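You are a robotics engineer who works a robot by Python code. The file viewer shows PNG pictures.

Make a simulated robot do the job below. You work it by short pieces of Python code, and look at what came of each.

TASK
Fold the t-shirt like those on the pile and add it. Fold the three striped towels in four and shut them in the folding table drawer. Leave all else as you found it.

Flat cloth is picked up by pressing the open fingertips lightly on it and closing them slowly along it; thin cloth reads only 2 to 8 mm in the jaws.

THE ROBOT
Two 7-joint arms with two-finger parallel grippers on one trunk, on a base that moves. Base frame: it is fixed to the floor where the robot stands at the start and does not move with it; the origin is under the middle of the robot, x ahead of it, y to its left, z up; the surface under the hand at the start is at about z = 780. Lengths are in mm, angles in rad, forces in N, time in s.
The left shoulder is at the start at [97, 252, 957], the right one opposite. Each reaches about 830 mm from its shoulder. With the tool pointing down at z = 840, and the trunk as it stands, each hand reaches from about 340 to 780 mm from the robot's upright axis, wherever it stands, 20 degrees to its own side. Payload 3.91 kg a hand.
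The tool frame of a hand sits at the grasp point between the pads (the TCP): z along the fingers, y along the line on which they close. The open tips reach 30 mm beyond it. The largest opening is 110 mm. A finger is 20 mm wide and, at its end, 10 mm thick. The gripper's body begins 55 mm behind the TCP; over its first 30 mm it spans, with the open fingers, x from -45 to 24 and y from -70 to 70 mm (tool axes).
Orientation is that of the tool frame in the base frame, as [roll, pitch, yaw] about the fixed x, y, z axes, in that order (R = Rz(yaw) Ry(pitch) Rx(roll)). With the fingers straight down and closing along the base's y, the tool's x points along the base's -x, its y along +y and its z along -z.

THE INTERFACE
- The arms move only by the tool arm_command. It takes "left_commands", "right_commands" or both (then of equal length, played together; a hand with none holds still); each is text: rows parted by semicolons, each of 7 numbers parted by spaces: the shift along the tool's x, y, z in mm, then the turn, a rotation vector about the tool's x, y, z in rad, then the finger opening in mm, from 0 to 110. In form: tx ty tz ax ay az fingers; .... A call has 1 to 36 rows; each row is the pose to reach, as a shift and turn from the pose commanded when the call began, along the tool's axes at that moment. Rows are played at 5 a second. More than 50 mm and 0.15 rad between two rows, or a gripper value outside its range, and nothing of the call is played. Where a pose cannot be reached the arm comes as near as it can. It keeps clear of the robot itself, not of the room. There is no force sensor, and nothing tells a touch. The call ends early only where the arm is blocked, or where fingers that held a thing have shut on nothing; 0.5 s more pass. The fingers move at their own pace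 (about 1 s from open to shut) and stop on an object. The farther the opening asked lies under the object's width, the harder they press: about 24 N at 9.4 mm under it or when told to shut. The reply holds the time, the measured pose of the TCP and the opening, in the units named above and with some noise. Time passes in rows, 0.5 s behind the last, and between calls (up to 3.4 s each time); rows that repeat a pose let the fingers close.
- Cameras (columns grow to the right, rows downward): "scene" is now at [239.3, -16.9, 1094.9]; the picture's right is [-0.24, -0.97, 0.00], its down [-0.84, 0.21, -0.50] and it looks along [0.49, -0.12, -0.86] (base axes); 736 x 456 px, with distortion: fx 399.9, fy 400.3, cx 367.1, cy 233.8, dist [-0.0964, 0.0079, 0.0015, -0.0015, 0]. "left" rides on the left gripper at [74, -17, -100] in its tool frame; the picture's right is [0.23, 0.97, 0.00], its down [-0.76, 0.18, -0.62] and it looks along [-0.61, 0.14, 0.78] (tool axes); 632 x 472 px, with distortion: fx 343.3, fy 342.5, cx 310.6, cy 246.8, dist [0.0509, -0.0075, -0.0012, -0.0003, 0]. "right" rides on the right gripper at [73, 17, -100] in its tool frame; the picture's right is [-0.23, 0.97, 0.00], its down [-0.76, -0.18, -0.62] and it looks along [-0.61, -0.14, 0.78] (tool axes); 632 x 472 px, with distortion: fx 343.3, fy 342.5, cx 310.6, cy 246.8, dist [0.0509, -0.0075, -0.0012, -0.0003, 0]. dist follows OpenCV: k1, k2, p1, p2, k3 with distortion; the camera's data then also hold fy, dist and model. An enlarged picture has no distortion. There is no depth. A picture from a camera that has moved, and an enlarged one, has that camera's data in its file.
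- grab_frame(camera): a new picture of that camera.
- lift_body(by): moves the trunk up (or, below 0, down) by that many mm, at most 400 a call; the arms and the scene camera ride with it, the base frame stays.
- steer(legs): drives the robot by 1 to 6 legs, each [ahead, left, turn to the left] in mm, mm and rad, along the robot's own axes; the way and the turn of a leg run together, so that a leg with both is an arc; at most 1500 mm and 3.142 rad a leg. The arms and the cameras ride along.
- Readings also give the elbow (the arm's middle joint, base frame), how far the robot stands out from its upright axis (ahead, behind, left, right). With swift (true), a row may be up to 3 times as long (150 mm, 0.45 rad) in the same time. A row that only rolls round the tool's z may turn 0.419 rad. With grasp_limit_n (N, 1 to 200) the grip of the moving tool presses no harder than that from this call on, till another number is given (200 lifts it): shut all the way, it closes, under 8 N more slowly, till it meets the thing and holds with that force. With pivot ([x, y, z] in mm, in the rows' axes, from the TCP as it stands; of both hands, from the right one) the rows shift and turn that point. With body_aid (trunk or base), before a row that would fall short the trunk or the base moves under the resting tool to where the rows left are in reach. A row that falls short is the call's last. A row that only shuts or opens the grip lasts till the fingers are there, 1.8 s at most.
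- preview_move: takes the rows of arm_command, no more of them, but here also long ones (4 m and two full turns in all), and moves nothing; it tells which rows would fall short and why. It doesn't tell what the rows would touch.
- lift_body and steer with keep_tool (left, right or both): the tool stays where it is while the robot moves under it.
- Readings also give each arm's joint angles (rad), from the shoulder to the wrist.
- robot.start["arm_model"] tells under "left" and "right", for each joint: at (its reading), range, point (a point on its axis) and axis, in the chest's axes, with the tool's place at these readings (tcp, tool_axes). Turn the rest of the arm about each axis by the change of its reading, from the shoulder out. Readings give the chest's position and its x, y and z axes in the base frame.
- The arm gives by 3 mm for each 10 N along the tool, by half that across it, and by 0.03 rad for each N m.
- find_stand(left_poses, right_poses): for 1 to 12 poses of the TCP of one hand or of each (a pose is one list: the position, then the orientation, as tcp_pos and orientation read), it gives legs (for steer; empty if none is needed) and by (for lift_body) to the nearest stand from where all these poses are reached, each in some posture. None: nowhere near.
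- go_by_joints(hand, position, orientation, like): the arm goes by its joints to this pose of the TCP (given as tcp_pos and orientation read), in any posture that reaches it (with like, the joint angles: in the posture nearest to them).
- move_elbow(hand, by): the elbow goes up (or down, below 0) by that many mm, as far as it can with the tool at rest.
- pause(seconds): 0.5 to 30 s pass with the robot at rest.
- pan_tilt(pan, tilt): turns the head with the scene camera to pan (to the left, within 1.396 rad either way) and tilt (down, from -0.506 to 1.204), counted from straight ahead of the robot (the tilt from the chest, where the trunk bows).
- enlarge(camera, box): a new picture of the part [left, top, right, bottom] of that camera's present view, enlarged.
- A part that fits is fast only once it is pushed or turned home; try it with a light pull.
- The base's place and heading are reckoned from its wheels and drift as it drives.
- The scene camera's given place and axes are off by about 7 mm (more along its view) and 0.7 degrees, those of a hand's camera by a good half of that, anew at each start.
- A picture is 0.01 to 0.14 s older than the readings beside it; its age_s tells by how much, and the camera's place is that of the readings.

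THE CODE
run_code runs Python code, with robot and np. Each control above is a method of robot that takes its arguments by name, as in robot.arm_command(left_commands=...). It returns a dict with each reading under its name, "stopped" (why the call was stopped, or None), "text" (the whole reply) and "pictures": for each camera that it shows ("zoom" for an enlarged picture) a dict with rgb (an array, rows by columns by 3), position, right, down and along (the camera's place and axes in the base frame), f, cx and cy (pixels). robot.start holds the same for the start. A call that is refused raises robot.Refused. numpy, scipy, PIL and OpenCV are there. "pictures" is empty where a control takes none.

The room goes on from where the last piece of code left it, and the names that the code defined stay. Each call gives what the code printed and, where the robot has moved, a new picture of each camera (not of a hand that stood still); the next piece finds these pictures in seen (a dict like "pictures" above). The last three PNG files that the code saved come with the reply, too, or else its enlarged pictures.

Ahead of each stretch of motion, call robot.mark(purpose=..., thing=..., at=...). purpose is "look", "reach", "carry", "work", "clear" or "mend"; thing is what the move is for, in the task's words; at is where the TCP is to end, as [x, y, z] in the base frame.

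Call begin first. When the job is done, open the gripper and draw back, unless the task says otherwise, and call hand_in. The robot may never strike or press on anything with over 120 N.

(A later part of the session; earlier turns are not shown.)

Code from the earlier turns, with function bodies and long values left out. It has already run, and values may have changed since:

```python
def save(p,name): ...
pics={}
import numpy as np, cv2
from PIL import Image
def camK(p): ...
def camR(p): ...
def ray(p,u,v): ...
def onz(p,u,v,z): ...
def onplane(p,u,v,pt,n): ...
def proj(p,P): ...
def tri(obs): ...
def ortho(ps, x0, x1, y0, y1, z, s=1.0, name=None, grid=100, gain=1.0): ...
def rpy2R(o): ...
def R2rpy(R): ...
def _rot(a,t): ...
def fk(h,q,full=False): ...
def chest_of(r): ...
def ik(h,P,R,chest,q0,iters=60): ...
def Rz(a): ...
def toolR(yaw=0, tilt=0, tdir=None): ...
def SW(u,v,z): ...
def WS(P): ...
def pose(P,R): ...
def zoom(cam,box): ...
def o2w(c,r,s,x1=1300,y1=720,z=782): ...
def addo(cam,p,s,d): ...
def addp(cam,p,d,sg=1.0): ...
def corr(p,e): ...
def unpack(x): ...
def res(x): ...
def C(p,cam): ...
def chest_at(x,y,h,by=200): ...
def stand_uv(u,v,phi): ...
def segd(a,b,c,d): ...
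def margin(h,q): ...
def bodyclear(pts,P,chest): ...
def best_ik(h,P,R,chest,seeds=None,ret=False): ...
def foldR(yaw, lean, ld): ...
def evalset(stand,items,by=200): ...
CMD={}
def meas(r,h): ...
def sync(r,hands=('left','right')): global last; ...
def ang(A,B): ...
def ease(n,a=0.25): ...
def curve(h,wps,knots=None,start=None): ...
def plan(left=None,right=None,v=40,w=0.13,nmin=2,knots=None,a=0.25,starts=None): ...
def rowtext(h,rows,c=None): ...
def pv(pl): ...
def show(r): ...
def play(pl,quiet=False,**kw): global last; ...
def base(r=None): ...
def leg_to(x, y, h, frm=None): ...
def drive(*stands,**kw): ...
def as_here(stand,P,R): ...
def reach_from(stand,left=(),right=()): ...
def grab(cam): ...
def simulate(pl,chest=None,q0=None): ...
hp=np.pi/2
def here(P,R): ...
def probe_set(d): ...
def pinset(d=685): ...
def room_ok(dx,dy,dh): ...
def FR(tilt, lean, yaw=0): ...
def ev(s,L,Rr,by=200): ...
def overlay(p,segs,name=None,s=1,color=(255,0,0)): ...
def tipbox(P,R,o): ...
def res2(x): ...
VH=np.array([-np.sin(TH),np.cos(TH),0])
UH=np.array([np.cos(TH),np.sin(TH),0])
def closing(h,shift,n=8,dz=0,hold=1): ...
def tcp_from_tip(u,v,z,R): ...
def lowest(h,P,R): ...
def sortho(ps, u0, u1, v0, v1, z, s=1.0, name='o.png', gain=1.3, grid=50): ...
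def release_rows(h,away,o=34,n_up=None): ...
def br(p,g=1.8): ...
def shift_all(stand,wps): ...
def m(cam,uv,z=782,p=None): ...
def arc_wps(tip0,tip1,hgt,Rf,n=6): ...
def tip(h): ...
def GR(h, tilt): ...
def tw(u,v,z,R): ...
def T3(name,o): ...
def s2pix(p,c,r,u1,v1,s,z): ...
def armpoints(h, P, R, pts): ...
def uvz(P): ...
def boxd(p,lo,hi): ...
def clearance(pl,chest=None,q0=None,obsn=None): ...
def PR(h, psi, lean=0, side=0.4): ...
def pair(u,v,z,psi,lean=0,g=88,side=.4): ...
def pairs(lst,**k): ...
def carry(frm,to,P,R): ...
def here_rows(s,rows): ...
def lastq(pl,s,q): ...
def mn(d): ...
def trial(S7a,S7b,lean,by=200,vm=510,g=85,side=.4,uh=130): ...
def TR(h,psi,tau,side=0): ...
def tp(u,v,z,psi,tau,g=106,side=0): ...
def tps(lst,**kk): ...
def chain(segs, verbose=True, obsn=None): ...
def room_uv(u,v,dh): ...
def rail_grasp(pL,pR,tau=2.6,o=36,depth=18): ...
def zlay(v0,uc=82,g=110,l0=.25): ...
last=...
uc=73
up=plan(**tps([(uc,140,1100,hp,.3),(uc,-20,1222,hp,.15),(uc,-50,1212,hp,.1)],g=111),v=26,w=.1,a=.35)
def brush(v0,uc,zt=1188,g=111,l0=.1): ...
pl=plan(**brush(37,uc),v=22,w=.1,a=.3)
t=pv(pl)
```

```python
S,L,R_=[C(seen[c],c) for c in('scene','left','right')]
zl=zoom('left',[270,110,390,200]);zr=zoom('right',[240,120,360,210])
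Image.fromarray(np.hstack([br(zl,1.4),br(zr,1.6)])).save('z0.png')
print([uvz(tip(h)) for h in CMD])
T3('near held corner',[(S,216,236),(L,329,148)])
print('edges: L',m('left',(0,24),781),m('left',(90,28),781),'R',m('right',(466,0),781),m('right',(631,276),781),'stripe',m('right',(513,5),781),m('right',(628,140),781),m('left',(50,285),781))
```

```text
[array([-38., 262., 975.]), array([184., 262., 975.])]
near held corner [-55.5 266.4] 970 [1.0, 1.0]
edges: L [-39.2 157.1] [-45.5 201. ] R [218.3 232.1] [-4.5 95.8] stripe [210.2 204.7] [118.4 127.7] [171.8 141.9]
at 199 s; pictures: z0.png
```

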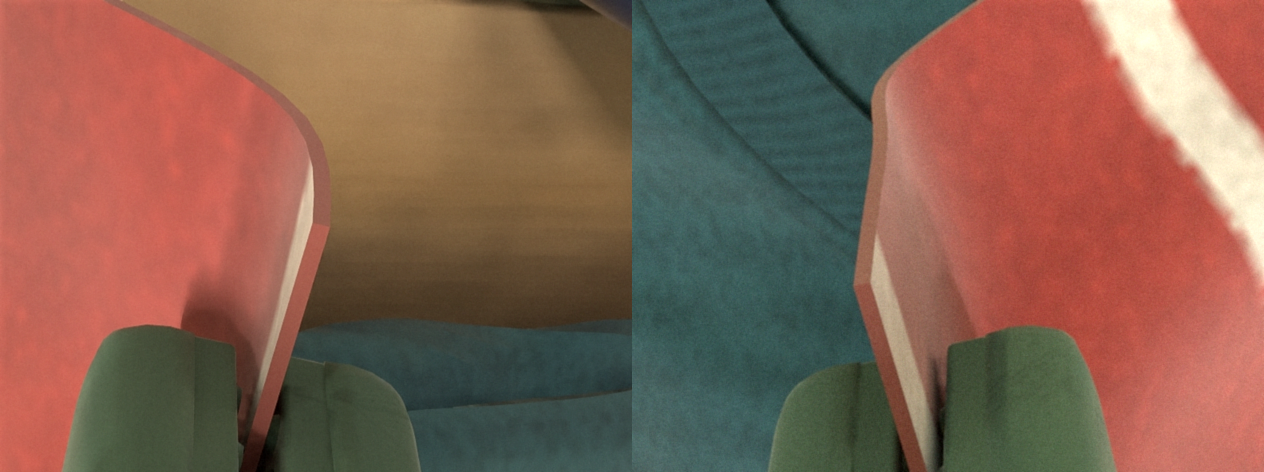

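```python
for h,z,uv in(('left',zl,(322,230)),('right',zr,(230,286))):
    P,R=meas(last,h)
    for d in(8,13,18):
        X=onplane(C(z,h),*uv,P+R[:,2]*d,R[:,2]);print(h,d,R.T@(X-P),end=' ')
    X=onplane(C(z,h),*uv,P,R[:,1]);print(' y0:',R.T@(X-P))
uc2=86
for ex,vE in((25,22+22),(15,22+13)):
    W=tps([(uc+3,262+ex,970,hp,.62),(uc+8,170,900,hp,.68),(uc2,70,835,hp,.74),(uc2,vE,800,hp,.78)],g=111)
    p1=plan(**{h:W[h][:1] for h in W},v=14);p2=plan(**{h:W[h][1:] for h in W},v=24,starts={h:p1[h][-1] for h in W})
    pl={h:p1[h]+p2[h] for h in W};print(len(pl['left']),pv(pl),lowest('left',*pl['left'][-1][:2]))
```

```text
left 8 [28.4 -1.5  8. ] left 13 [26.5 -0.7 13. ] left 18 [24.5  0.1 18. ]  y0: [24.8  0.  17.2]
right 8 [27.8  1.6  8. ] right 13 [25.4  0.7 13. ] right 18 [23.  -0.3 18. ]  y0: [23.7 -0.  16.5]
18 every row is in reach (811, 855)
18 every row is in reach (811, 855)
at 199 s; pictures: scene
```

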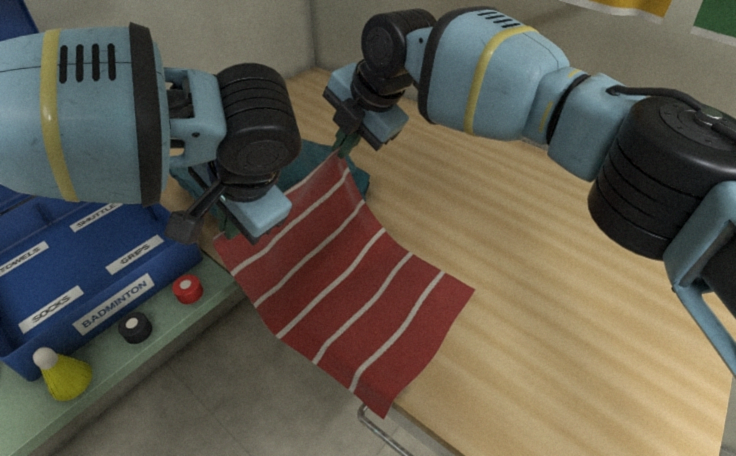

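```python
uc2=87
W=tps([(uc+3,287,970,hp,.62),(uc+10,185,905,hp,.68),(uc2,95,842,hp,.74),(uc2,58,812,hp,.77)],g=111)
p1=plan(**{h:W[h][:1] for h in W},v=14);p2=plan(**{h:W[h][1:] for h in W},v=24,starts={h:p1[h][-1] for h in W})
pl={h:p1[h]+p2[h] for h in W}
robot.mark(purpose="work", thing="red striped towel: fold in half", at=pl['left'][-1][0].tolist())
r=play(pl)
sortho([grab('scene')],-120,330,-100,400,783,1.6,gain=1.2)
```

```text
t=203.5 | left [452.2   7.6 834.2] err [ 0.5 -1.4  0.7] rot 0.003 open 1.9 | right [672.3 -15.7 833. ] err [ 0.  -0.2 -0.5] rot 0.004 open 2.0
at 204 s; pictures: scene, right, left, o.png
```

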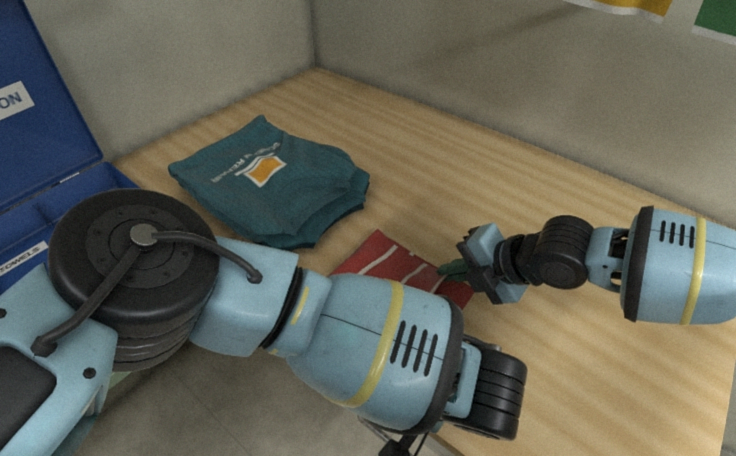

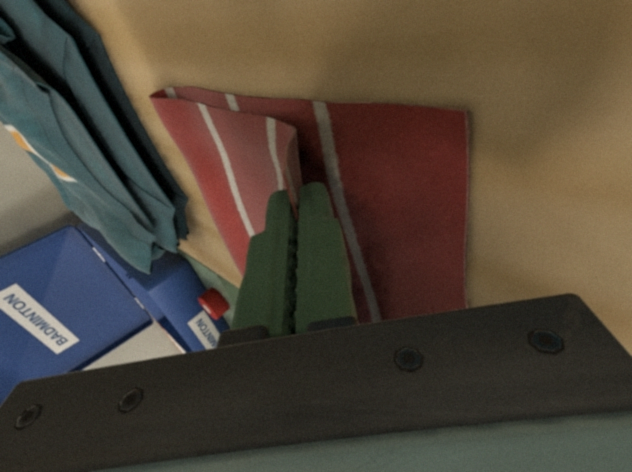

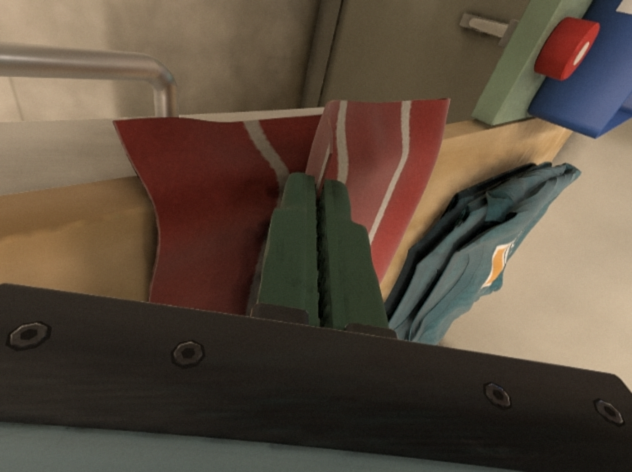

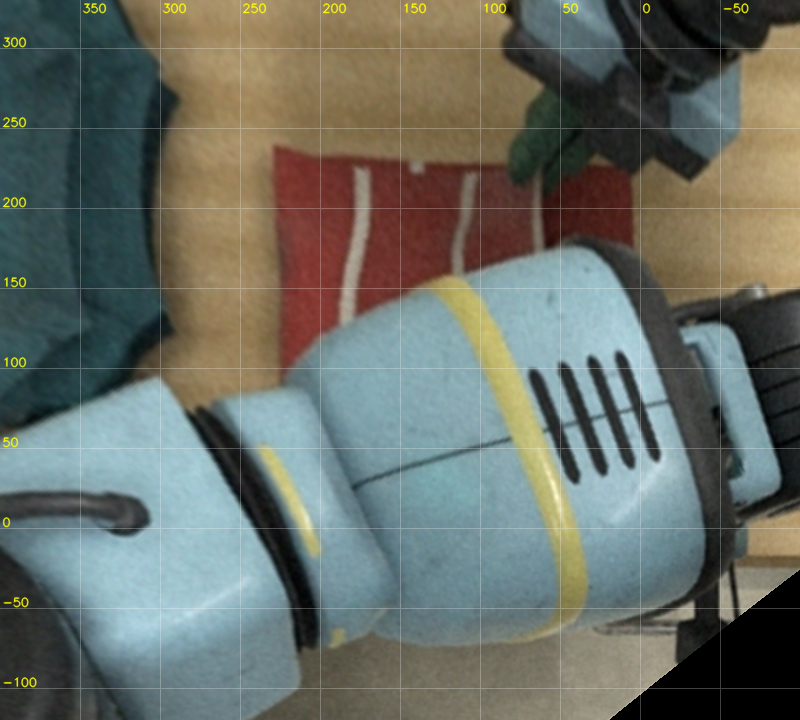

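```python
S,L,R_=[C(seen[c],c) for c in('scene','left','right')]
print('R',m('right',(469,111),782),m('right',(468,300),782),m('right',(312,100),782),m('right',(150,96),790))
print('L',m('left',(158,235),783),m('left',(150,298),783),[m('left',(113,121),z) for z in(770,776,782)],[m('left',(243,122),z) for z in(770,776)],m('left',(450,98),785),'edge',m('left',(10,194),779),m('left',(140,175),779))
print([uvz(tip(h)) for h in CMD])
```

```text
R [231.3   0.9] [147.3  -3. ] [232.9  67.4] [232.8 216.5]
L [-0.8  5.5] [32.6  0.9] [array([-40.8,  -1. ]), array([-43.3,  -3.1]), array([-45.9,  -5.3])] [array([-37.6,  50.3]), array([-40.3,  45.6])] [-49.1 213.2] edge [-25.6 -32.3] [-25.5   2.2]
[array([-24.,  58., 812.]), array([198.,  58., 812.])]
at 204 s; pictures: none, as the robot has not moved
```

```python
def land_release(Wend,away,o=22):
    p1=plan(**Wend,v=16,a=.3)
    out={}
    for h in p1:
        P,R,_=p1[h][-1];y=R[:,1]*np.sign(R[2,1]);P1=P+y*o/2*.85
        out[h]=p1[h]+[[P+y*o/4*.85,R,o/2],[P1,R,o],[P1+away*12+[0,0,2],R,o],[P1+away*30+[0,0,10],R,o+4]]
    return out
pa=land_release(tps([(92,15,797,hp,.78)],g=111),-VH)
Gy=stand_uv(-285,-225,.3)
pre=tps([(300,52,1140,0,2.45)],g=110)
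bb=base()
mid=tps([(130,-75,930,1.1,1.05)],g=115)
pb=plan(**{h:[mid[h][0]+(36,),(*carry(Gy,bb,*pre[h][0]),40)] for h in pre},v=42,w=.14,a=.15,starts={h:pa[h][-1] for h in pa})
pl={h:pa[h]+pb[h] for h in pa};t=pv(pl);print(len(pa['left']),len(pl['left']),t,mn(clearance(pl)),[uvz(pl[h][-1][0]) for h in pl])
```

```text
8 34 left hand would fall short: row 8, 9, 10, 11, 12, 13, 14, 15, 16, 17, 18, 19, 20, 21, 22, 23, 24, 25, 26 (row 8: the arm would meet the robot's body; short by 20.0 mm and 0.0 rad; another posture of the arm reaches the last pose; with body_aid the robot looks for a place from which the rows are in reach) {'l:case': 82, 'l:ik': 9, 'r:ik': 4} [array([ -35.3,  368.9, 1116.9]), array([  69.2,  175.3, 1116.9])]
at 204 s; pictures: scene
```

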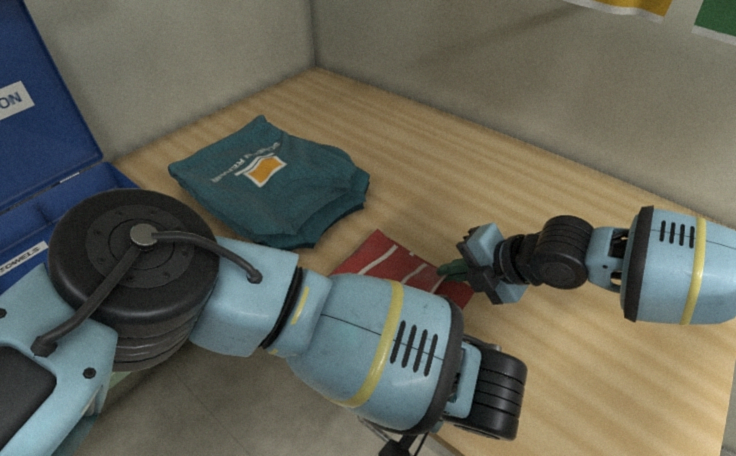

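```python
def land_release(v,uc,g=111,o=22,z=797,lean=.72):
    p1=plan(**tps([(uc,v,z,hp,lean)],g=g),v=16,a=.3)
    out={}
    for h in p1:
        P,R,_=p1[h][-1];y=R[:,1]*np.sign(R[2,1]);P1=P+y*o/2*.85
        out[h]=p1[h]+[[P+y*o/4*.85,R,o/2],[P1,R,o]]
        for dv_,dz,le in((-9,7,lean-.04),(-16,24,lean-.12)):
            tpv=P1+R[:,2]*30+VH*dv_+[0,0,dz];R2=PR(h,hp,le,0);out[h].append([tpv-R2[:,2]*30,R2,o+4])
    return out
pa=land_release(15,92)
mid=tps([(110,70,900,1.35,.75),(90,190,1010,.9,1.5)],g=112)
pb=plan(**{h:[mid[h][0]+(32,),mid[h][1]+(36,),(*carry(Gy,bb,*pre[h][0]),40)] for h in pre},v=42,w=.14,a=.1,starts={h:pa[h][-1] for h in pa})
pl={h:pa[h]+pb[h] for h in pa};t=pv(pl);print(len(pa['left']),len(pl['left']),t,mn(clearance(pl)))
```

```text
8 27 every row is in reach {'l:case': 82}
at 204 s; pictures: scene
```

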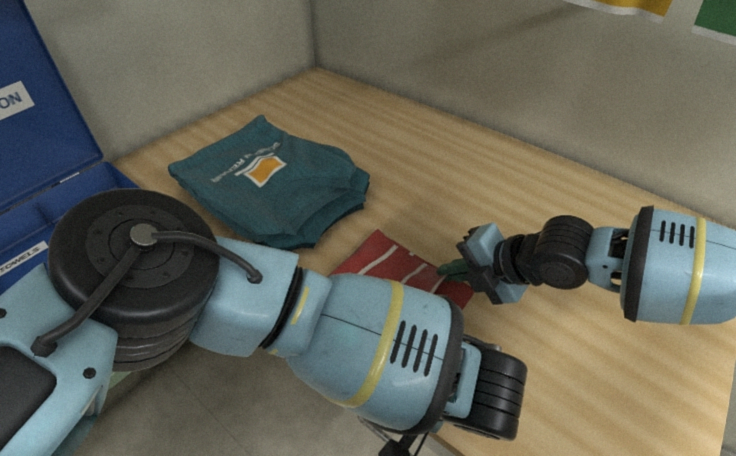

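```python
robot.mark(purpose="work", thing="red striped towel: set the edge down", at=pa['left'][3][0].tolist())
r=play({h:pa[h][:6] for h in pa})
robot.mark(purpose="reach", thing="yellow striped towel: lower corners", at=pre['left'][0][0].tolist())
r=play({h:pl[h][6:] for h in pl})
sortho([grab('scene')],-120,330,-100,400,785,1.6,gain=1.2)
r=drive(Gy)
last=robot.pan_tilt(pan=0.2,tilt=0.25)
```

```text
t=205.2 | left [453.  -27.5 826.3] err [ 0.2 -1.3  0.6] rot 0.003 open 21.9 | right [673.8 -51.5 825.3] err [ 0.4 -0.7 -0.4] rot 0.006 open 22.1 
t=209.9 | left [ 477.3  337.6 1117.1] err [ 0.1 -2.4  0.2] rot 0.007 open 38.9 | right [ 559.5  134.9 1117.1] err [-0.1 -1.1  0.2] rot 0.005 open 39.1 
base [158.1, -224.4, 0.191] wanted [163.23, -222.545, 0.189] None []
at 213 s; pictures: scene, right, left, o.png
```

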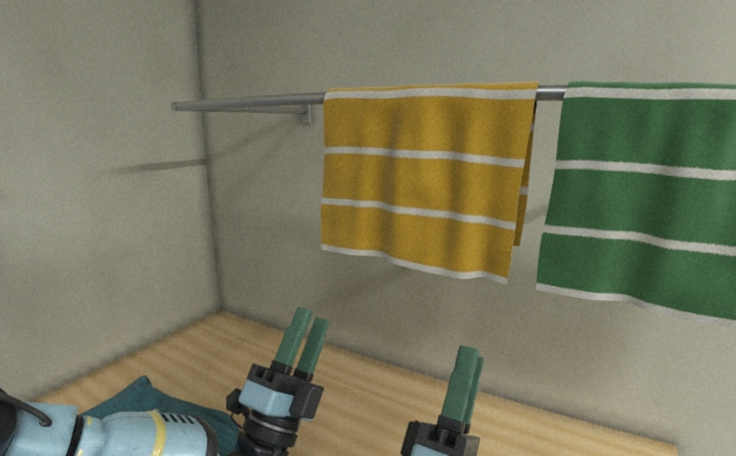

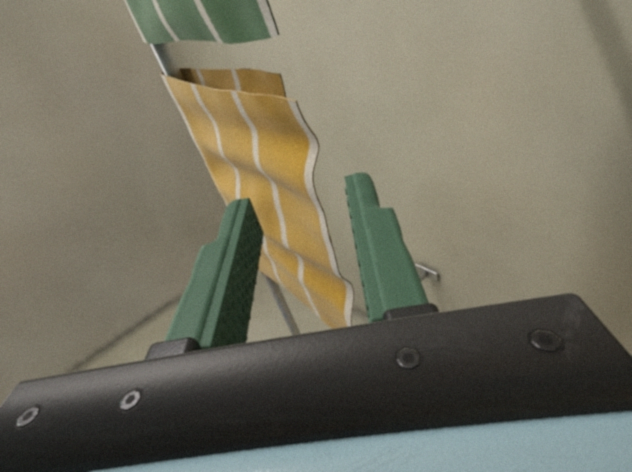

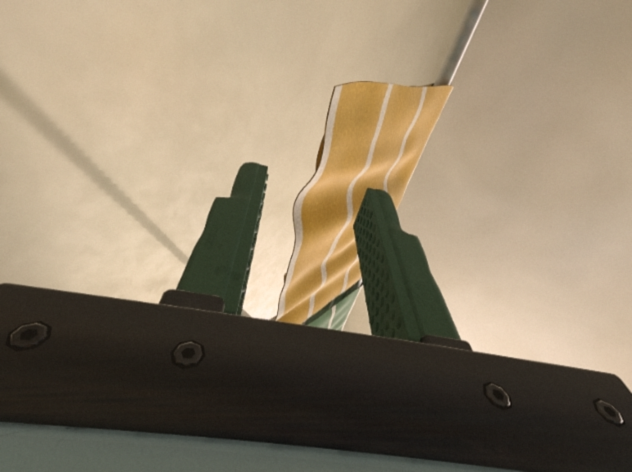

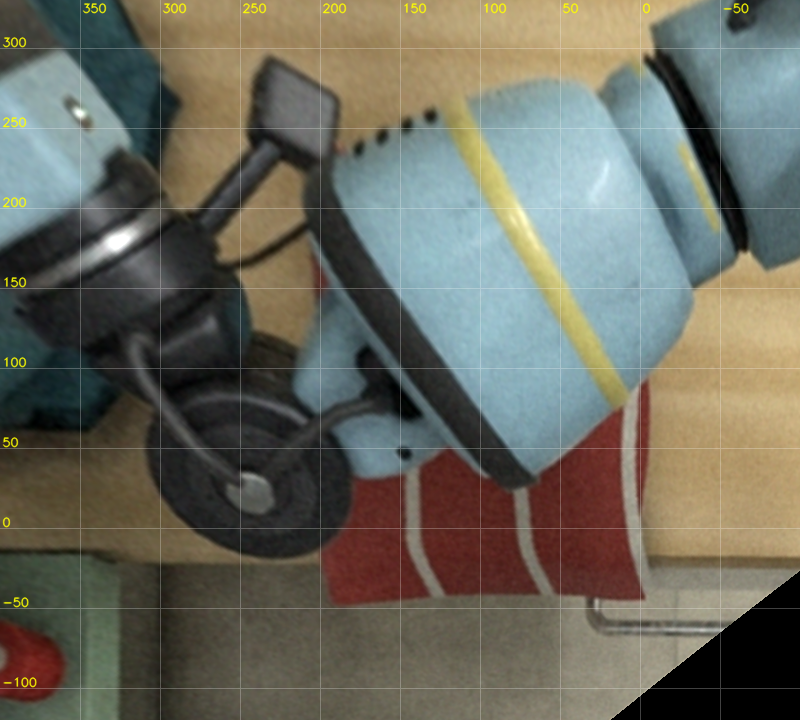

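```python
S,L,R_=[C(seen[c],c) for c in('scene','left','right')]
fR=T3('front R',[(S,506,283),(R_,298,101)]);fL=T3('front L',[(S,321,249),(L,335,85)]);T3('back R',[(S,520,246),(R_,281,74)])
print('edge R',[WS(onz(R_,*uv,fR[2])) for uv in((304,120),(314,135),(319,148),(313,175))])
print('edge L',[WS(onz(L,*uv,fL[2])) for uv in((329,110),(324,135),(323,150),(316,172))])
```

```text
front R [357.9 -73.9] 1206 [0.1, 0.1]
front L [348.7 186. ] 1212 [2.2, 2.2]
back R [378.1 -81.8] 1247 [0.7, 0.7]
edge R [array([358.7, -62.3]), array([363.4, -50.6]), array([364.9, -41. ]), array([354.8, -26.2])]
edge L [array([346.9, 174.3]), array([346. , 159.6]), array([343.9, 150.8]), array([344.8, 135. ])]
at 213 s; pictures: none, as the robot has not moved
```

```python
def take_towel(name,pL,pR,depth=21):
    W=rail_grasp(pL,pR,depth=depth)
    robot.mark(purpose="reach", thing=name+": lower corners", at=W['left'][-1][0].tolist())
    pl=plan(**W,v=20,w=.08,knots=[0,.58,1]);t=pv(pl);print(len(pl['left']),t)
    assert 'every' in t
    r=play({h:pl[h]+[[*pl[h][-1][:2],18],[*pl[h][-1][:2],0],[*pl[h][-1][:2],0]] for h in pl})
    assert min(r['left_opening'],r['right_opening'])>0.8
    vc=(pL[1]+pR[1])/2;g=(pL[1]-pR[1])/2
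    robot.mark(purpose="work", thing=name+": take it off the rail", at=SW(255,pL[1],1280).tolist())
    pl=plan(**tps([(325,vc,1250,0,2.35),(285,vc,1290,0,1.85)],g=g+1),v=25,w=.11);t=pv(pl);print(len(pl['left']),t)
    assert 'every' in t
    return play(pl)
r=take_towel('yellow striped towel',(346,164,1212),(362,-51,1206))
```

```text
10 every row is in reach
t=221.3 | left [ 819.9   95.7 1207. ] err [ 0.8 -0.1 -0.3] rot 0.002 open 2.0 | right [ 811.5 -120.2 1200.9] err [ 0.4 -0.5 -0.4] rot 0.005 open 2.2 
9 every row is in reach
t=223.6 | left [ 744.5  104.4 1281.6] err [ 0.2 -0.7 -0.1] rot 0.005 open 2.0 | right [ 720.7 -111.  1281.7] err [ 0.5 -0.4 -0. ] rot 0.003 open 2.2
at 224 s; pictures: scene, right, left
```

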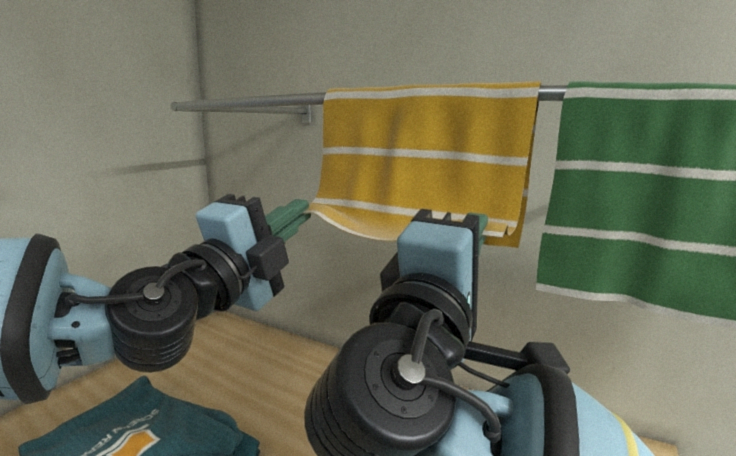

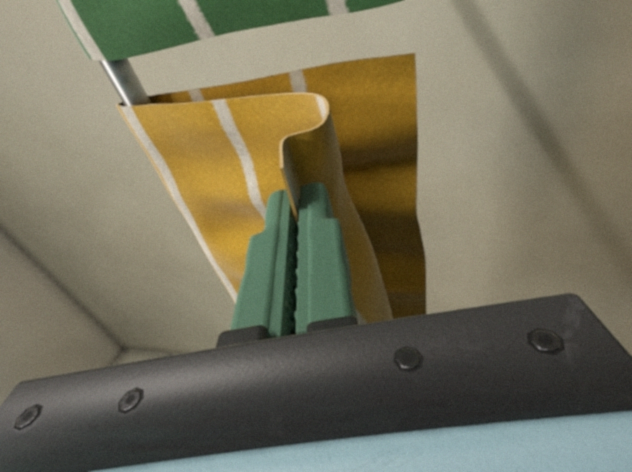

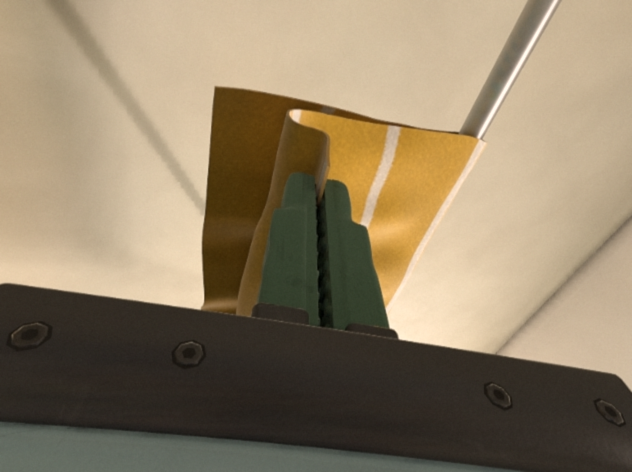

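```python
def to_hang(name,vend,g,uc=76):
    b=base();t=b[:2]-UH[:2]*305
    Ly=stand_uv(-349,vend-250,.8)
    robot.mark(purpose="carry", thing=name+" to the table", at=SW(uc-g,vend-55,1250).tolist())
    r=drive((t[0],t[1],b[2]),Ly)
    assert min(r['left_opening'],r['right_opening'])>0.8
    pl=plan(**tps([(70,vend+60,1280,1.2,.85),(uc,vend-55,1228,hp,.1)],g=g),v=26,w=.1,a=.35);t=pv(pl);print(len(pl['left']),t,mn(clearance(pl)))
    assert 'every' in t
    r=play(pl)
    global last
    last=robot.pan_tilt(pan=-0.15,tilt=0.8)
to_hang('yellow striped towel',-205,112)
```

```text
base [82.7, -441.9, 0.686] wanted [74.146, -444.04, 0.689] None []
29 every row is in reach {'r:towels': 46}
t=235.5 | left [ 405.3 -287.3 1258.1] err [-1.2  0.6  0.2] rot 0.005 open 2.0 | right [ 628.2 -312.6 1257.9] err [-0.9  0.1  0. ] rot 0.005 open 2.2
at 237 s; pictures: scene, right, left
```

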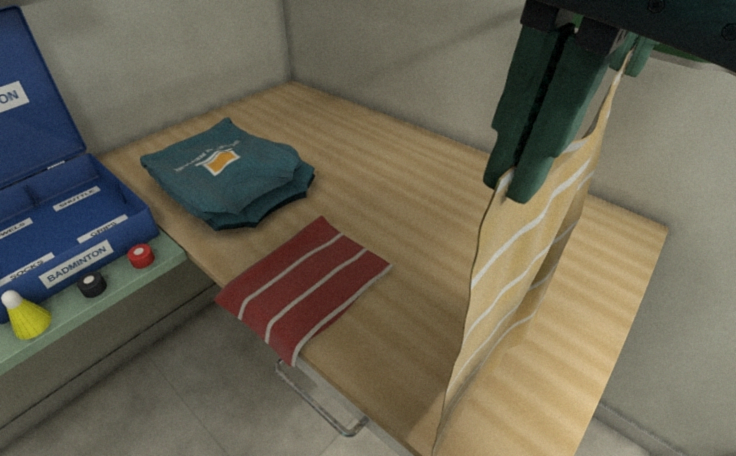

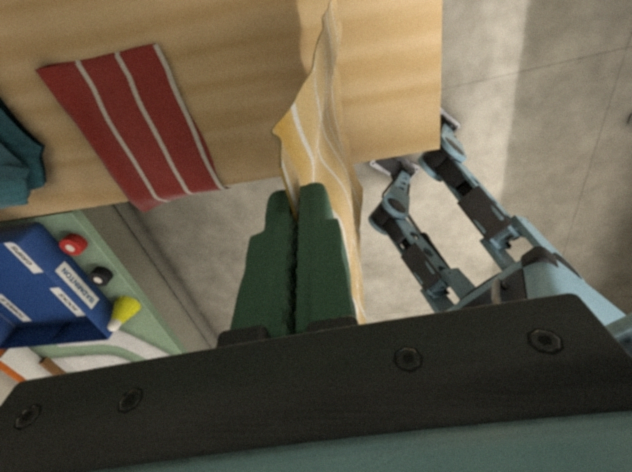

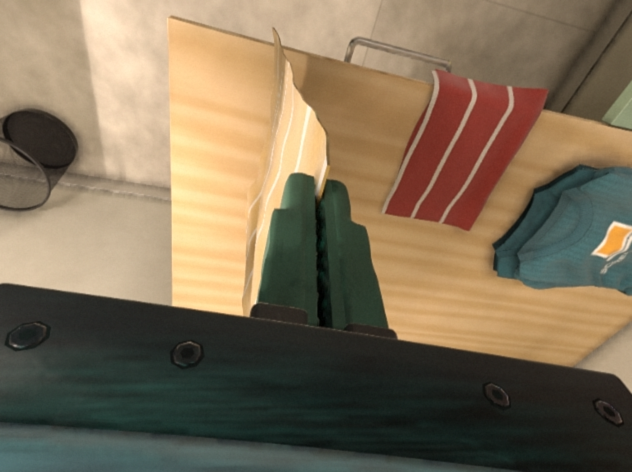

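```python
S,L,R_=[C(seen[c],c) for c in('scene','left','right')]
T3('near bottom',[(S,434,455),(L,273,28)])
print('table corner',m('left',(169,16),779),m('right',(440,148),779),'edge',m('left',(400,79),779),m('right',(250,181),779),m('scene',(380,430),779))
print('red',[m('scene',uv,785) for uv in((322,216),(392,265),(294,365),(215,300))],[m('left',uv,785) for uv in((382,212),(470,230),(548,89),(433,70))])
def corner_in_hand(h,box):
    z=zoom(h,box);return z
zl=zoom('left',[270,110,390,200]);zr=zoom('right',[240,120,360,210])
Image.fromarray(np.hstack([br(zl,1.0),br(zr,1.3)])).save('z0.png')
```

```text
near bottom [ -53.3 -268.7] 921 [1.7, 1.7]
table corner [ -17.  -398.6] [ -15.4 -400.5] edge [-12.5 -59.7] [-13.6 -56.8] [ -23.  -177.1]
red [array([246.9, 207.8]), array([229.5,   0.6]), array([-34.4, -16.3]), array([-41.8, 185. ])] [array([225.,   1.]), array([238.5, 213. ]), array([-46.5, 187.3]), array([-35.3, -16.2])]
at 237 s; pictures: z0.png
```

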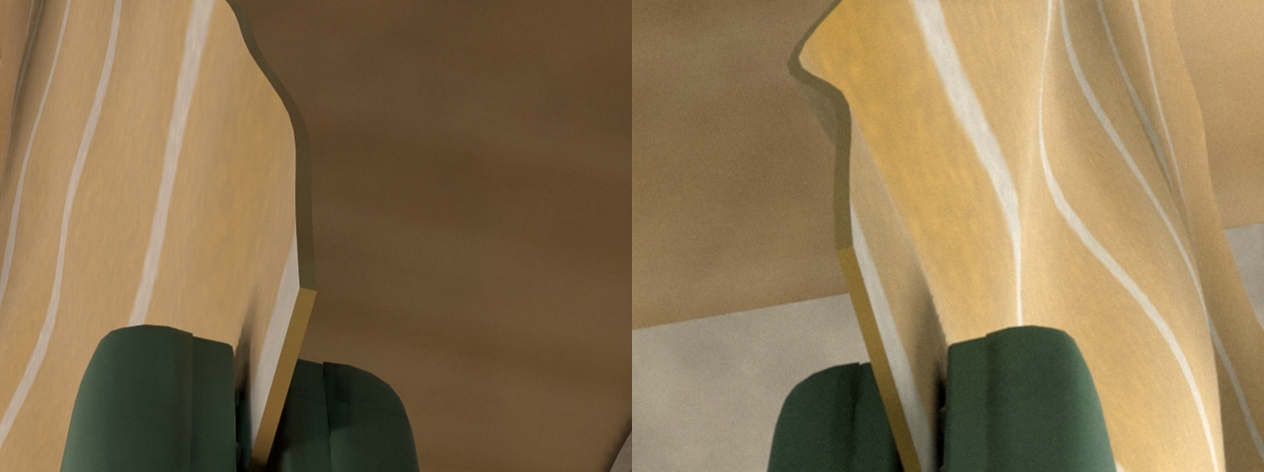

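```python
def held(h,z,uv):
    P,R=meas(last,h);X=onplane(C(z,h),*uv,P,R[:,1]);return R.T@(X-P)
print(held('left',zl,(307,290)),held('right',zr,(212,249)))
vend=-207;uc=73;g=112
robot.mark(purpose="work", thing="yellow striped towel: fold in half", at=SW(uc-g,vend+260,1000).tolist())
pl=plan(**brush(vend+34,uc,1185,g),v=22,w=.1,a=.3);t=pv(pl);print(len(pl['left']),t)
if 'every' in t:
    r=play(pl)
    sortho([grab('scene')],-120,330,-330,170,781,1.6,gain=1.2)
```

```text
[21.5 -0.  15.1] [27.7 -0.  15.1]
26 every row is in reach
t=242.7 | left [ 436.    11.3 1000.8] err [-0.8  0.1 -0.5] rot 0.003 open 2.0 | right [ 658.5  -13.9 1001. ] err [-0.9 -0.3 -0.3] rot 0.005 open 2.2
at 243 s; pictures: scene, right, left, o.png
```

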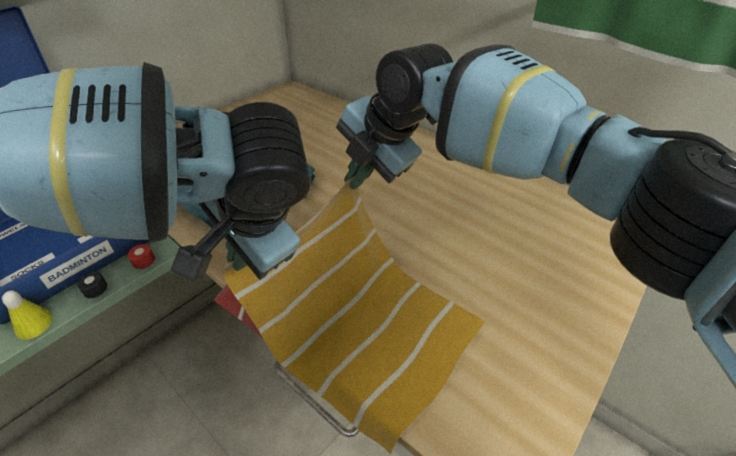

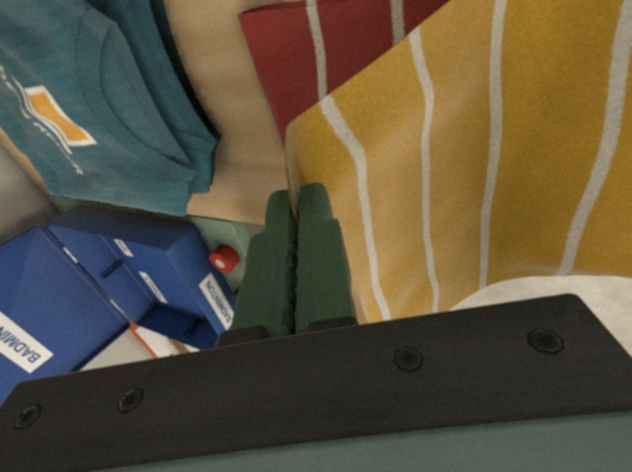

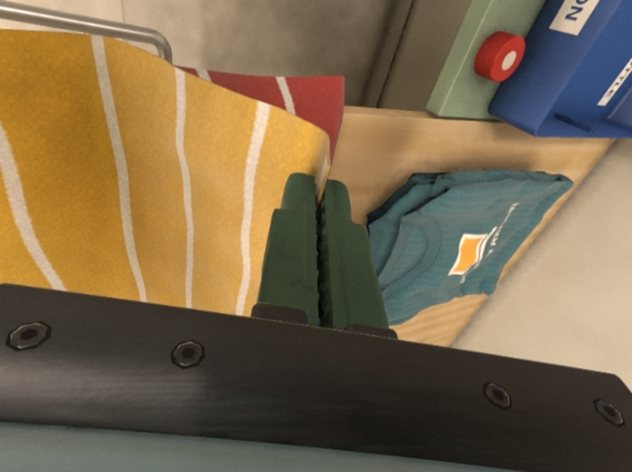

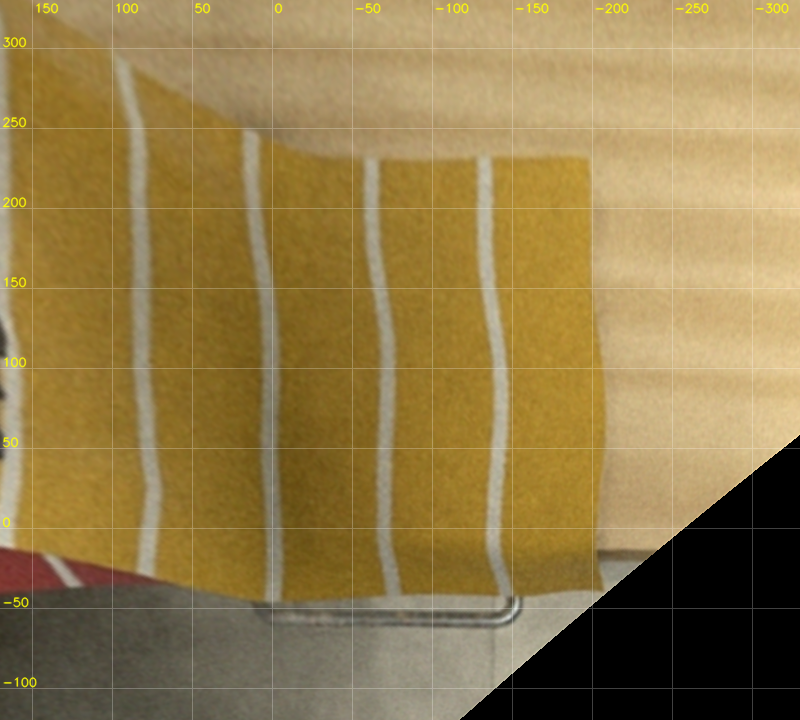

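```python
def fold_back(vend,uc2,g,depth,dvf=0):
    W=tps([(uc2-8,vend+185,905,hp,.62),(uc2,vend+90,840,hp,.7),(uc2,vend+depth,797,hp,.72)],g=g)
    p1=plan(**W,v=24,a=.3);out={};o=22;lean=.72
    for h in p1:
        P,R,_=p1[h][-1];y=R[:,1]*np.sign(R[2,1]);P1=P+y*o/2*.85
        out[h]=p1[h]+[[P+y*o/4*.85,R,o/2],[P1,R,o]]
        for dv_,dz,le in((-9,7,lean-.04),(-16,24,lean-.12)):
            tpv=P1+R[:,2]*30+VH*dv_+[0,0,dz];R2=PR(h,hp,le,0);out[h].append([tpv-R2[:,2]*30,R2,o+4])
    return out
pa=fold_back(-207,91,112,16)
Gg=stand_uv(-285,-515,.3);pre=tps([(300,-238,1140,0,2.45)],g=110);bb=base()
mid=tps([(110,-137,900,1.35,.75),(90,-17,1010,.9,1.5)],g=112)
pb=plan(**{h:[mid[h][0]+(32,),mid[h][1]+(36,),(*carry(Gg,bb,*pre[h][0]),40)] for h in pre},v=42,w=.14,a=.1,starts={h:pa[h][-1] for h in pa})
pl={h:pa[h]+pb[h] for h in pa};t=pv(pl);print(len(pa['left']),len(pl['left']),t,mn(clearance(pl)))
if 'every' in t:
    n=len(pa['left'])-2
    robot.mark(purpose="work", thing="yellow striped towel: fold in half", at=pa['left'][n-3][0].tolist())
    r=play({h:pl[h][:n] for h in pa})
    pics['yl']=(grab('left'),grab('right'));Image.fromarray(np.hstack([br(p,1.3) for p in pics['yl']])).save('z0.png')
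    robot.mark(purpose="reach", thing="green striped towel: lower corners", at=pre['left'][0][0].tolist())
    r=play({h:pl[h][n:] for h in pl})
    r=drive(Gg)
    last=robot.pan_tilt(pan=0.2,tilt=0.25)
```

```text
21 40 every row is in reach {}
t=248.4 | left [ 427.4 -230.9  825.8] err [-0.6 -0.2  0.1] rot 0.006 open 21.6 | right [ 649.1 -254.9  826.2] err [-1.5  0.6  0.5] rot 0.005 open 22.3 
t=253.2 | left [ 460.7  129.7 1116.4] err [-0.3 -0.2 -0.5] rot 0.002 open 40.5 | right [ 542.5  -74.  1117.5] err [-1.4 -0.1  0.6] rot 0.003 open 38.4 
base [134.0, -505.2, 0.195] wanted [131.106, -510.761, 0.189] None []
at 257 s; pictures: scene, right, left, z0.png
```

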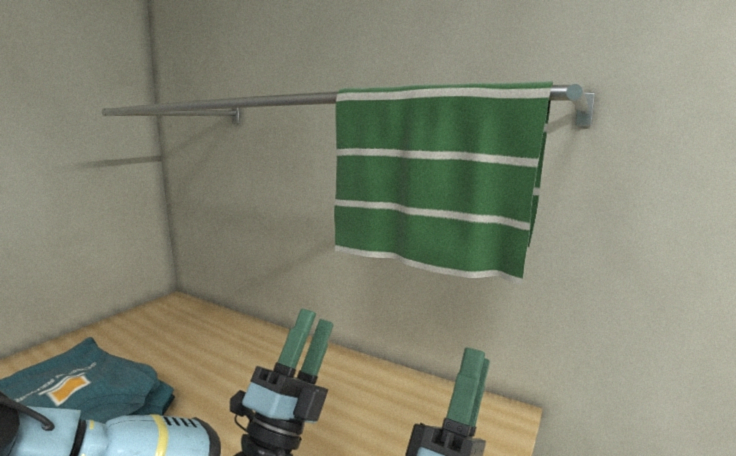

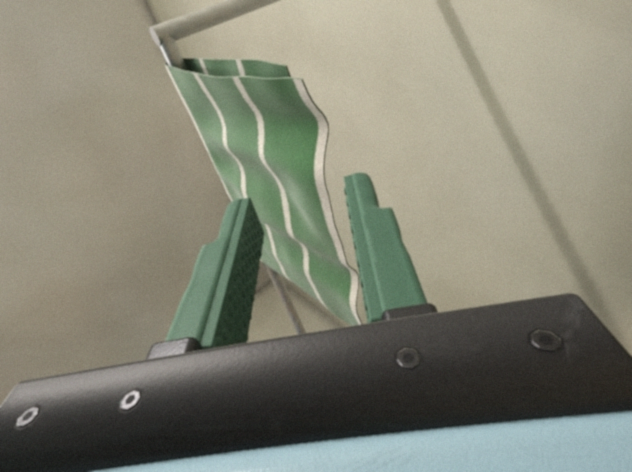

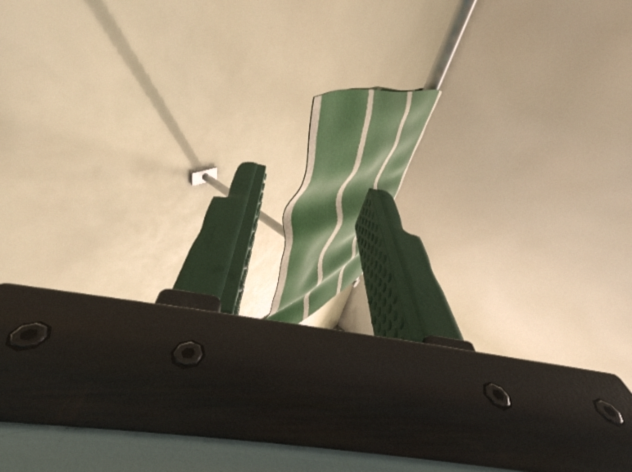

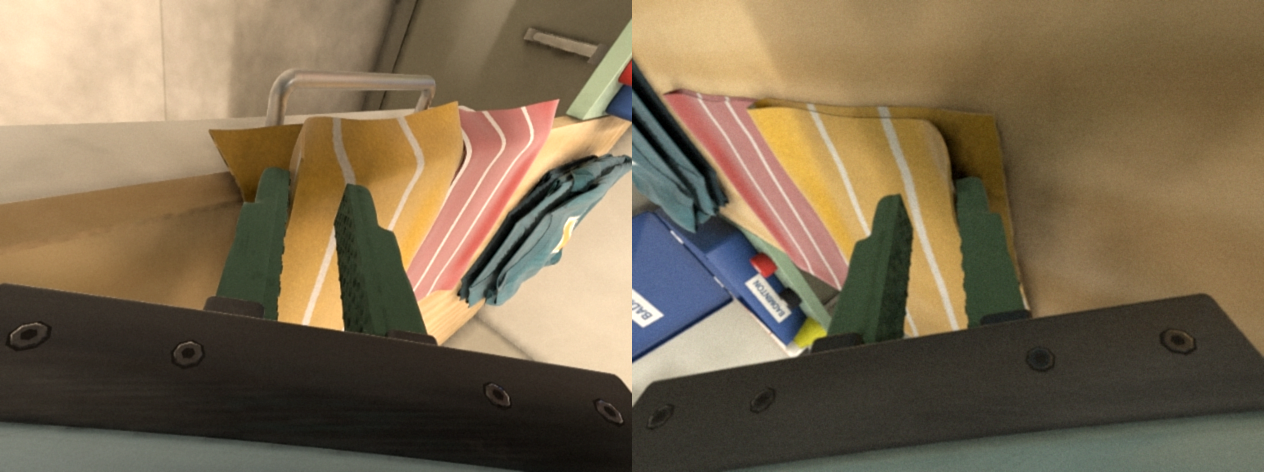

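```python
S,L,R_=[C(seen[c],c) for c in('scene','left','right')]
fR=T3('front R',[(S,524,278),(R_,303,78)]);fL=T3('front L',[(S,334,250),(L,314,96)]);T3('back R',[(S,531,246),(R_,287,66)])
print('edge R',[WS(onz(R_,*uv,fR[2])) for uv in((311,97),(322,112),(328,128),(324,165))])
print('edge L',[WS(onz(L,*uv,fL[2])) for uv in((310,125),(308,150),(305,175),(287,205))])
```

```text
front R [ 364.6 -368.1] 1212 [1.1, 1.1]
front L [ 354.8 -107. ] 1209 [1.6, 1.6]
back R [ 379.4 -369.8] 1248 [1.5, 1.5]
edge R [array([ 367.2, -355. ]), array([ 373.1, -343.3]), array([ 375.2, -331.6]), array([ 365. , -309.2])]
edge L [array([ 351.9, -122. ]), array([ 349.1, -137.2]), array([ 346.9, -154. ]), array([ 356.2, -183.1])]
at 257 s; pictures: none, as the robot has not moved
```

```python
r=take_towel('green striped towel',(351,-129,1209),(371,-345,1212))
```

```text
12 every row is in reach
t=269.6 | left [ 792.  -196.1 1204.6] err [ 0.4 -0.1  0.3] rot 0.003 open 2.0 | right [ 787.2 -412.9 1207. ] err [-0.3 -0.  -0.3] rot 0.003 open 2.2 
9 every row is in reach
t=272.2 | left [ 711.8 -186.6 1282.3] err [-0.  -0.5  0.6] rot 0.004 open 2.0 | right [ 687.4 -402.5 1281.4] err [-0.3  0.2 -0.3] rot 0.006 open 2.0
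at 272 s; pictures: scene, right, left
```

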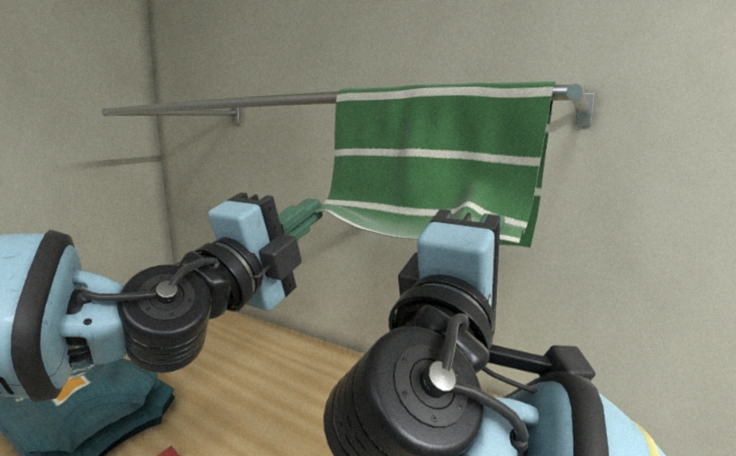

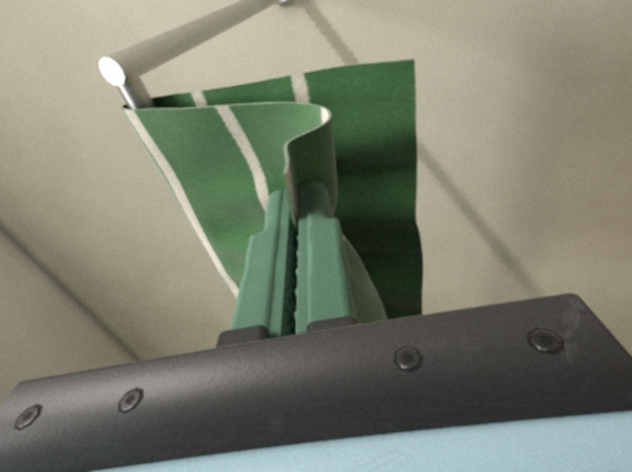

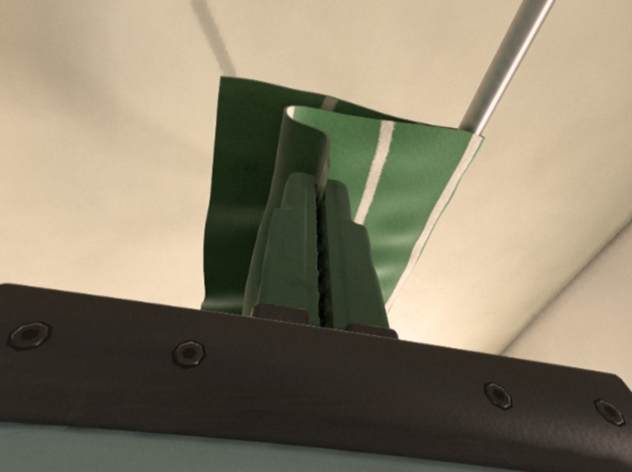

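```python
chk=[room_uv(-600,-515,0),room_uv(-680,-590,0),room_uv(-480,-680,.2618),room_uv(-349,-700,.5236)];print(chk)
if all(c[2]=='ok' for c in chk): to_hang('green striped towel',-408,112)
```

```text
[(array([-591., -528.]), np.float64(0.31), 'ok'), (array([-663., -551.]), np.float64(0.31), 'ok'), (array([-475., -649.]), np.float64(0.57), 'ok'), (array([-380., -697.]), np.float64(0.83), 'ok')]
base [56.9, -650.5, 0.685] wanted [51.66, -645.791, 0.689] None []
29 every row is in reach {}
t=284.2 | left [ 383.5 -490.  1257.3] err [-0.5 -0.4 -0.6] rot 0.006 open 2.0 | right [ 605.6 -514.6 1258.3] err [-1.  -0.1  0.4] rot 0.004 open 2.0
at 286 s; pictures: scene, right, left
```

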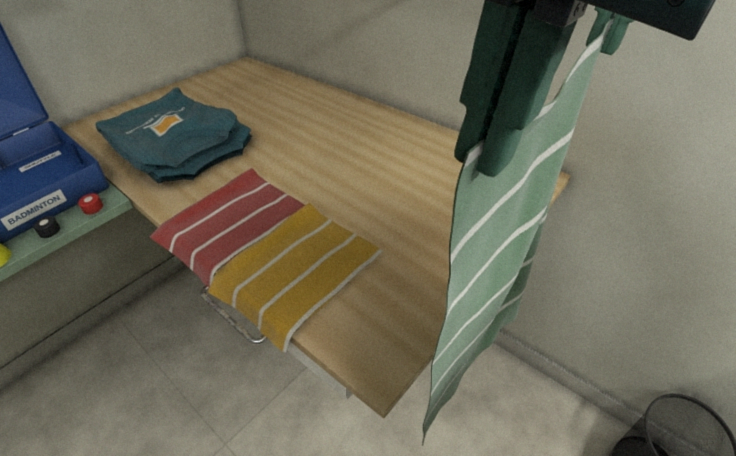

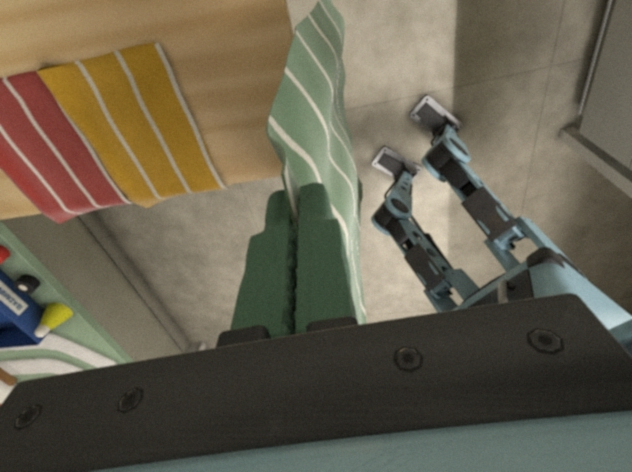

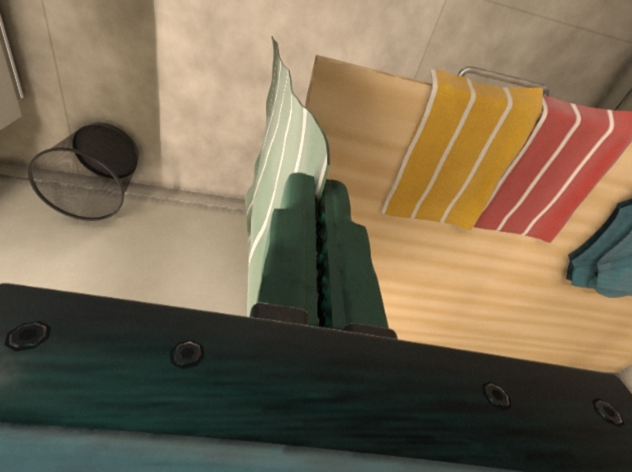

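```python
S,L,R_=[C(seen[c],c) for c in('scene','left','right')]
T3('near bottom',[(S,422,446),(L,273,37)])
print('table corner',m('left',(316,56),779),m('scene',(384,415),779),'edge',m('left',(410,77),779),m('right',(250,181),779))
print('yellow',[m('scene',uv,785) for uv in((309,203),(382,251),(286,351),(208,291))],[m('left',uv,785) for uv in((382,212),(470,230),(543,88),(433,69))])
zl=zoom('left',[270,110,390,200]);zr=zoom('right',[240,120,360,210])
Image.fromarray(np.hstack([br(zl,1.2),br(zr,1.4)])).save('z0.png')
z=zoom('scene',[140,150,400,370]);Image.fromarray(br(z,1.3)).save('z1.png')
```

```text
near bottom [ -29.7 -468.8] 819 [0.5, 0.5]
table corner [ -14.5 -401.5] [ -14.3 -400.2] edge [ -16.6 -249.9] [ -12.6 -260.7]
yellow [array([245.4,   6.2]), array([ 229.9, -207.3]), array([ -33.4, -224.4]), array([-41.6, -29.9])] [array([ 226.3, -204.8]), array([240.5,   6.6]), array([-43.7, -27.4]), array([ -34.8, -221.6])]
at 286 s; pictures: z0.png, z1.png
```

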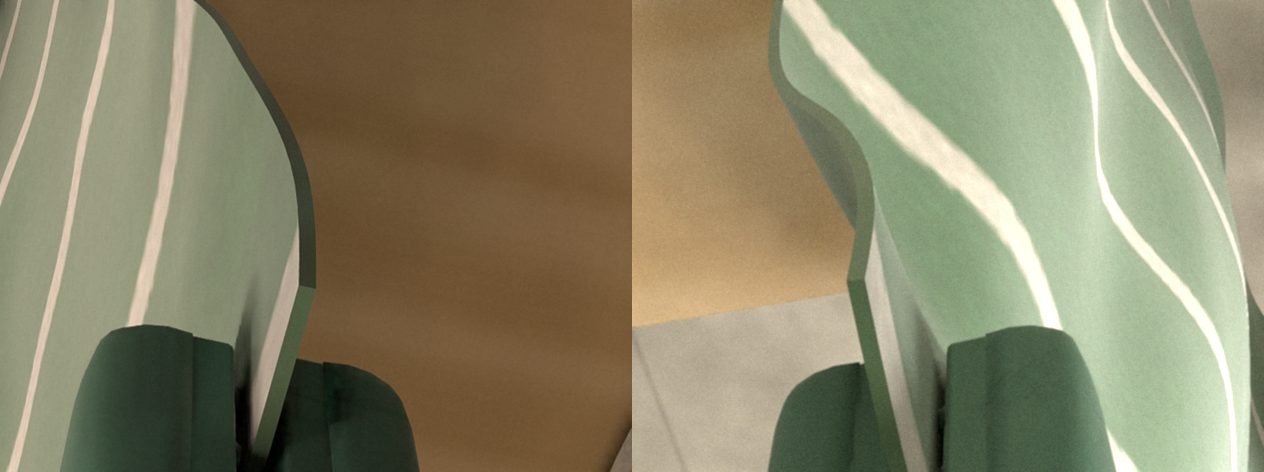

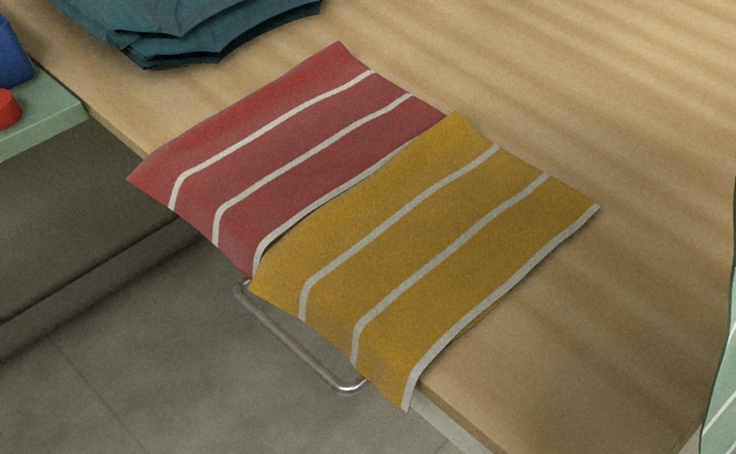

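```python
print(held('left',zl,(307,288)),held('right',zr,(223,280)))
vend=-408;uc=74;g=112
robot.mark(purpose="work", thing="green striped towel: fold in half", at=SW(uc-g,vend+260,1000).tolist())
pl=plan(**brush(vend+34,uc,1188,g),v=22,w=.1,a=.3);t=pv(pl);print(len(pl['left']),t)
if 'every' in t:
    r=play(pl)
    sortho([grab('scene')],-120,330,-530,-30,781,1.6,gain=1.2)
```

```text
[21.2 -0.  15.6] [25.3  0.  15.6]
25 every row is in reach
t=291.0 | left [ 415.6 -188.7 1001.9] err [ 0.1 -0.   0.6] rot 0.005 open 2.0 | right [ 637.8 -214.2 1001.4] err [-0.4 -0.7  0.1] rot 0.006 open 2.0
at 291 s; pictures: scene, right, left, o.png
```

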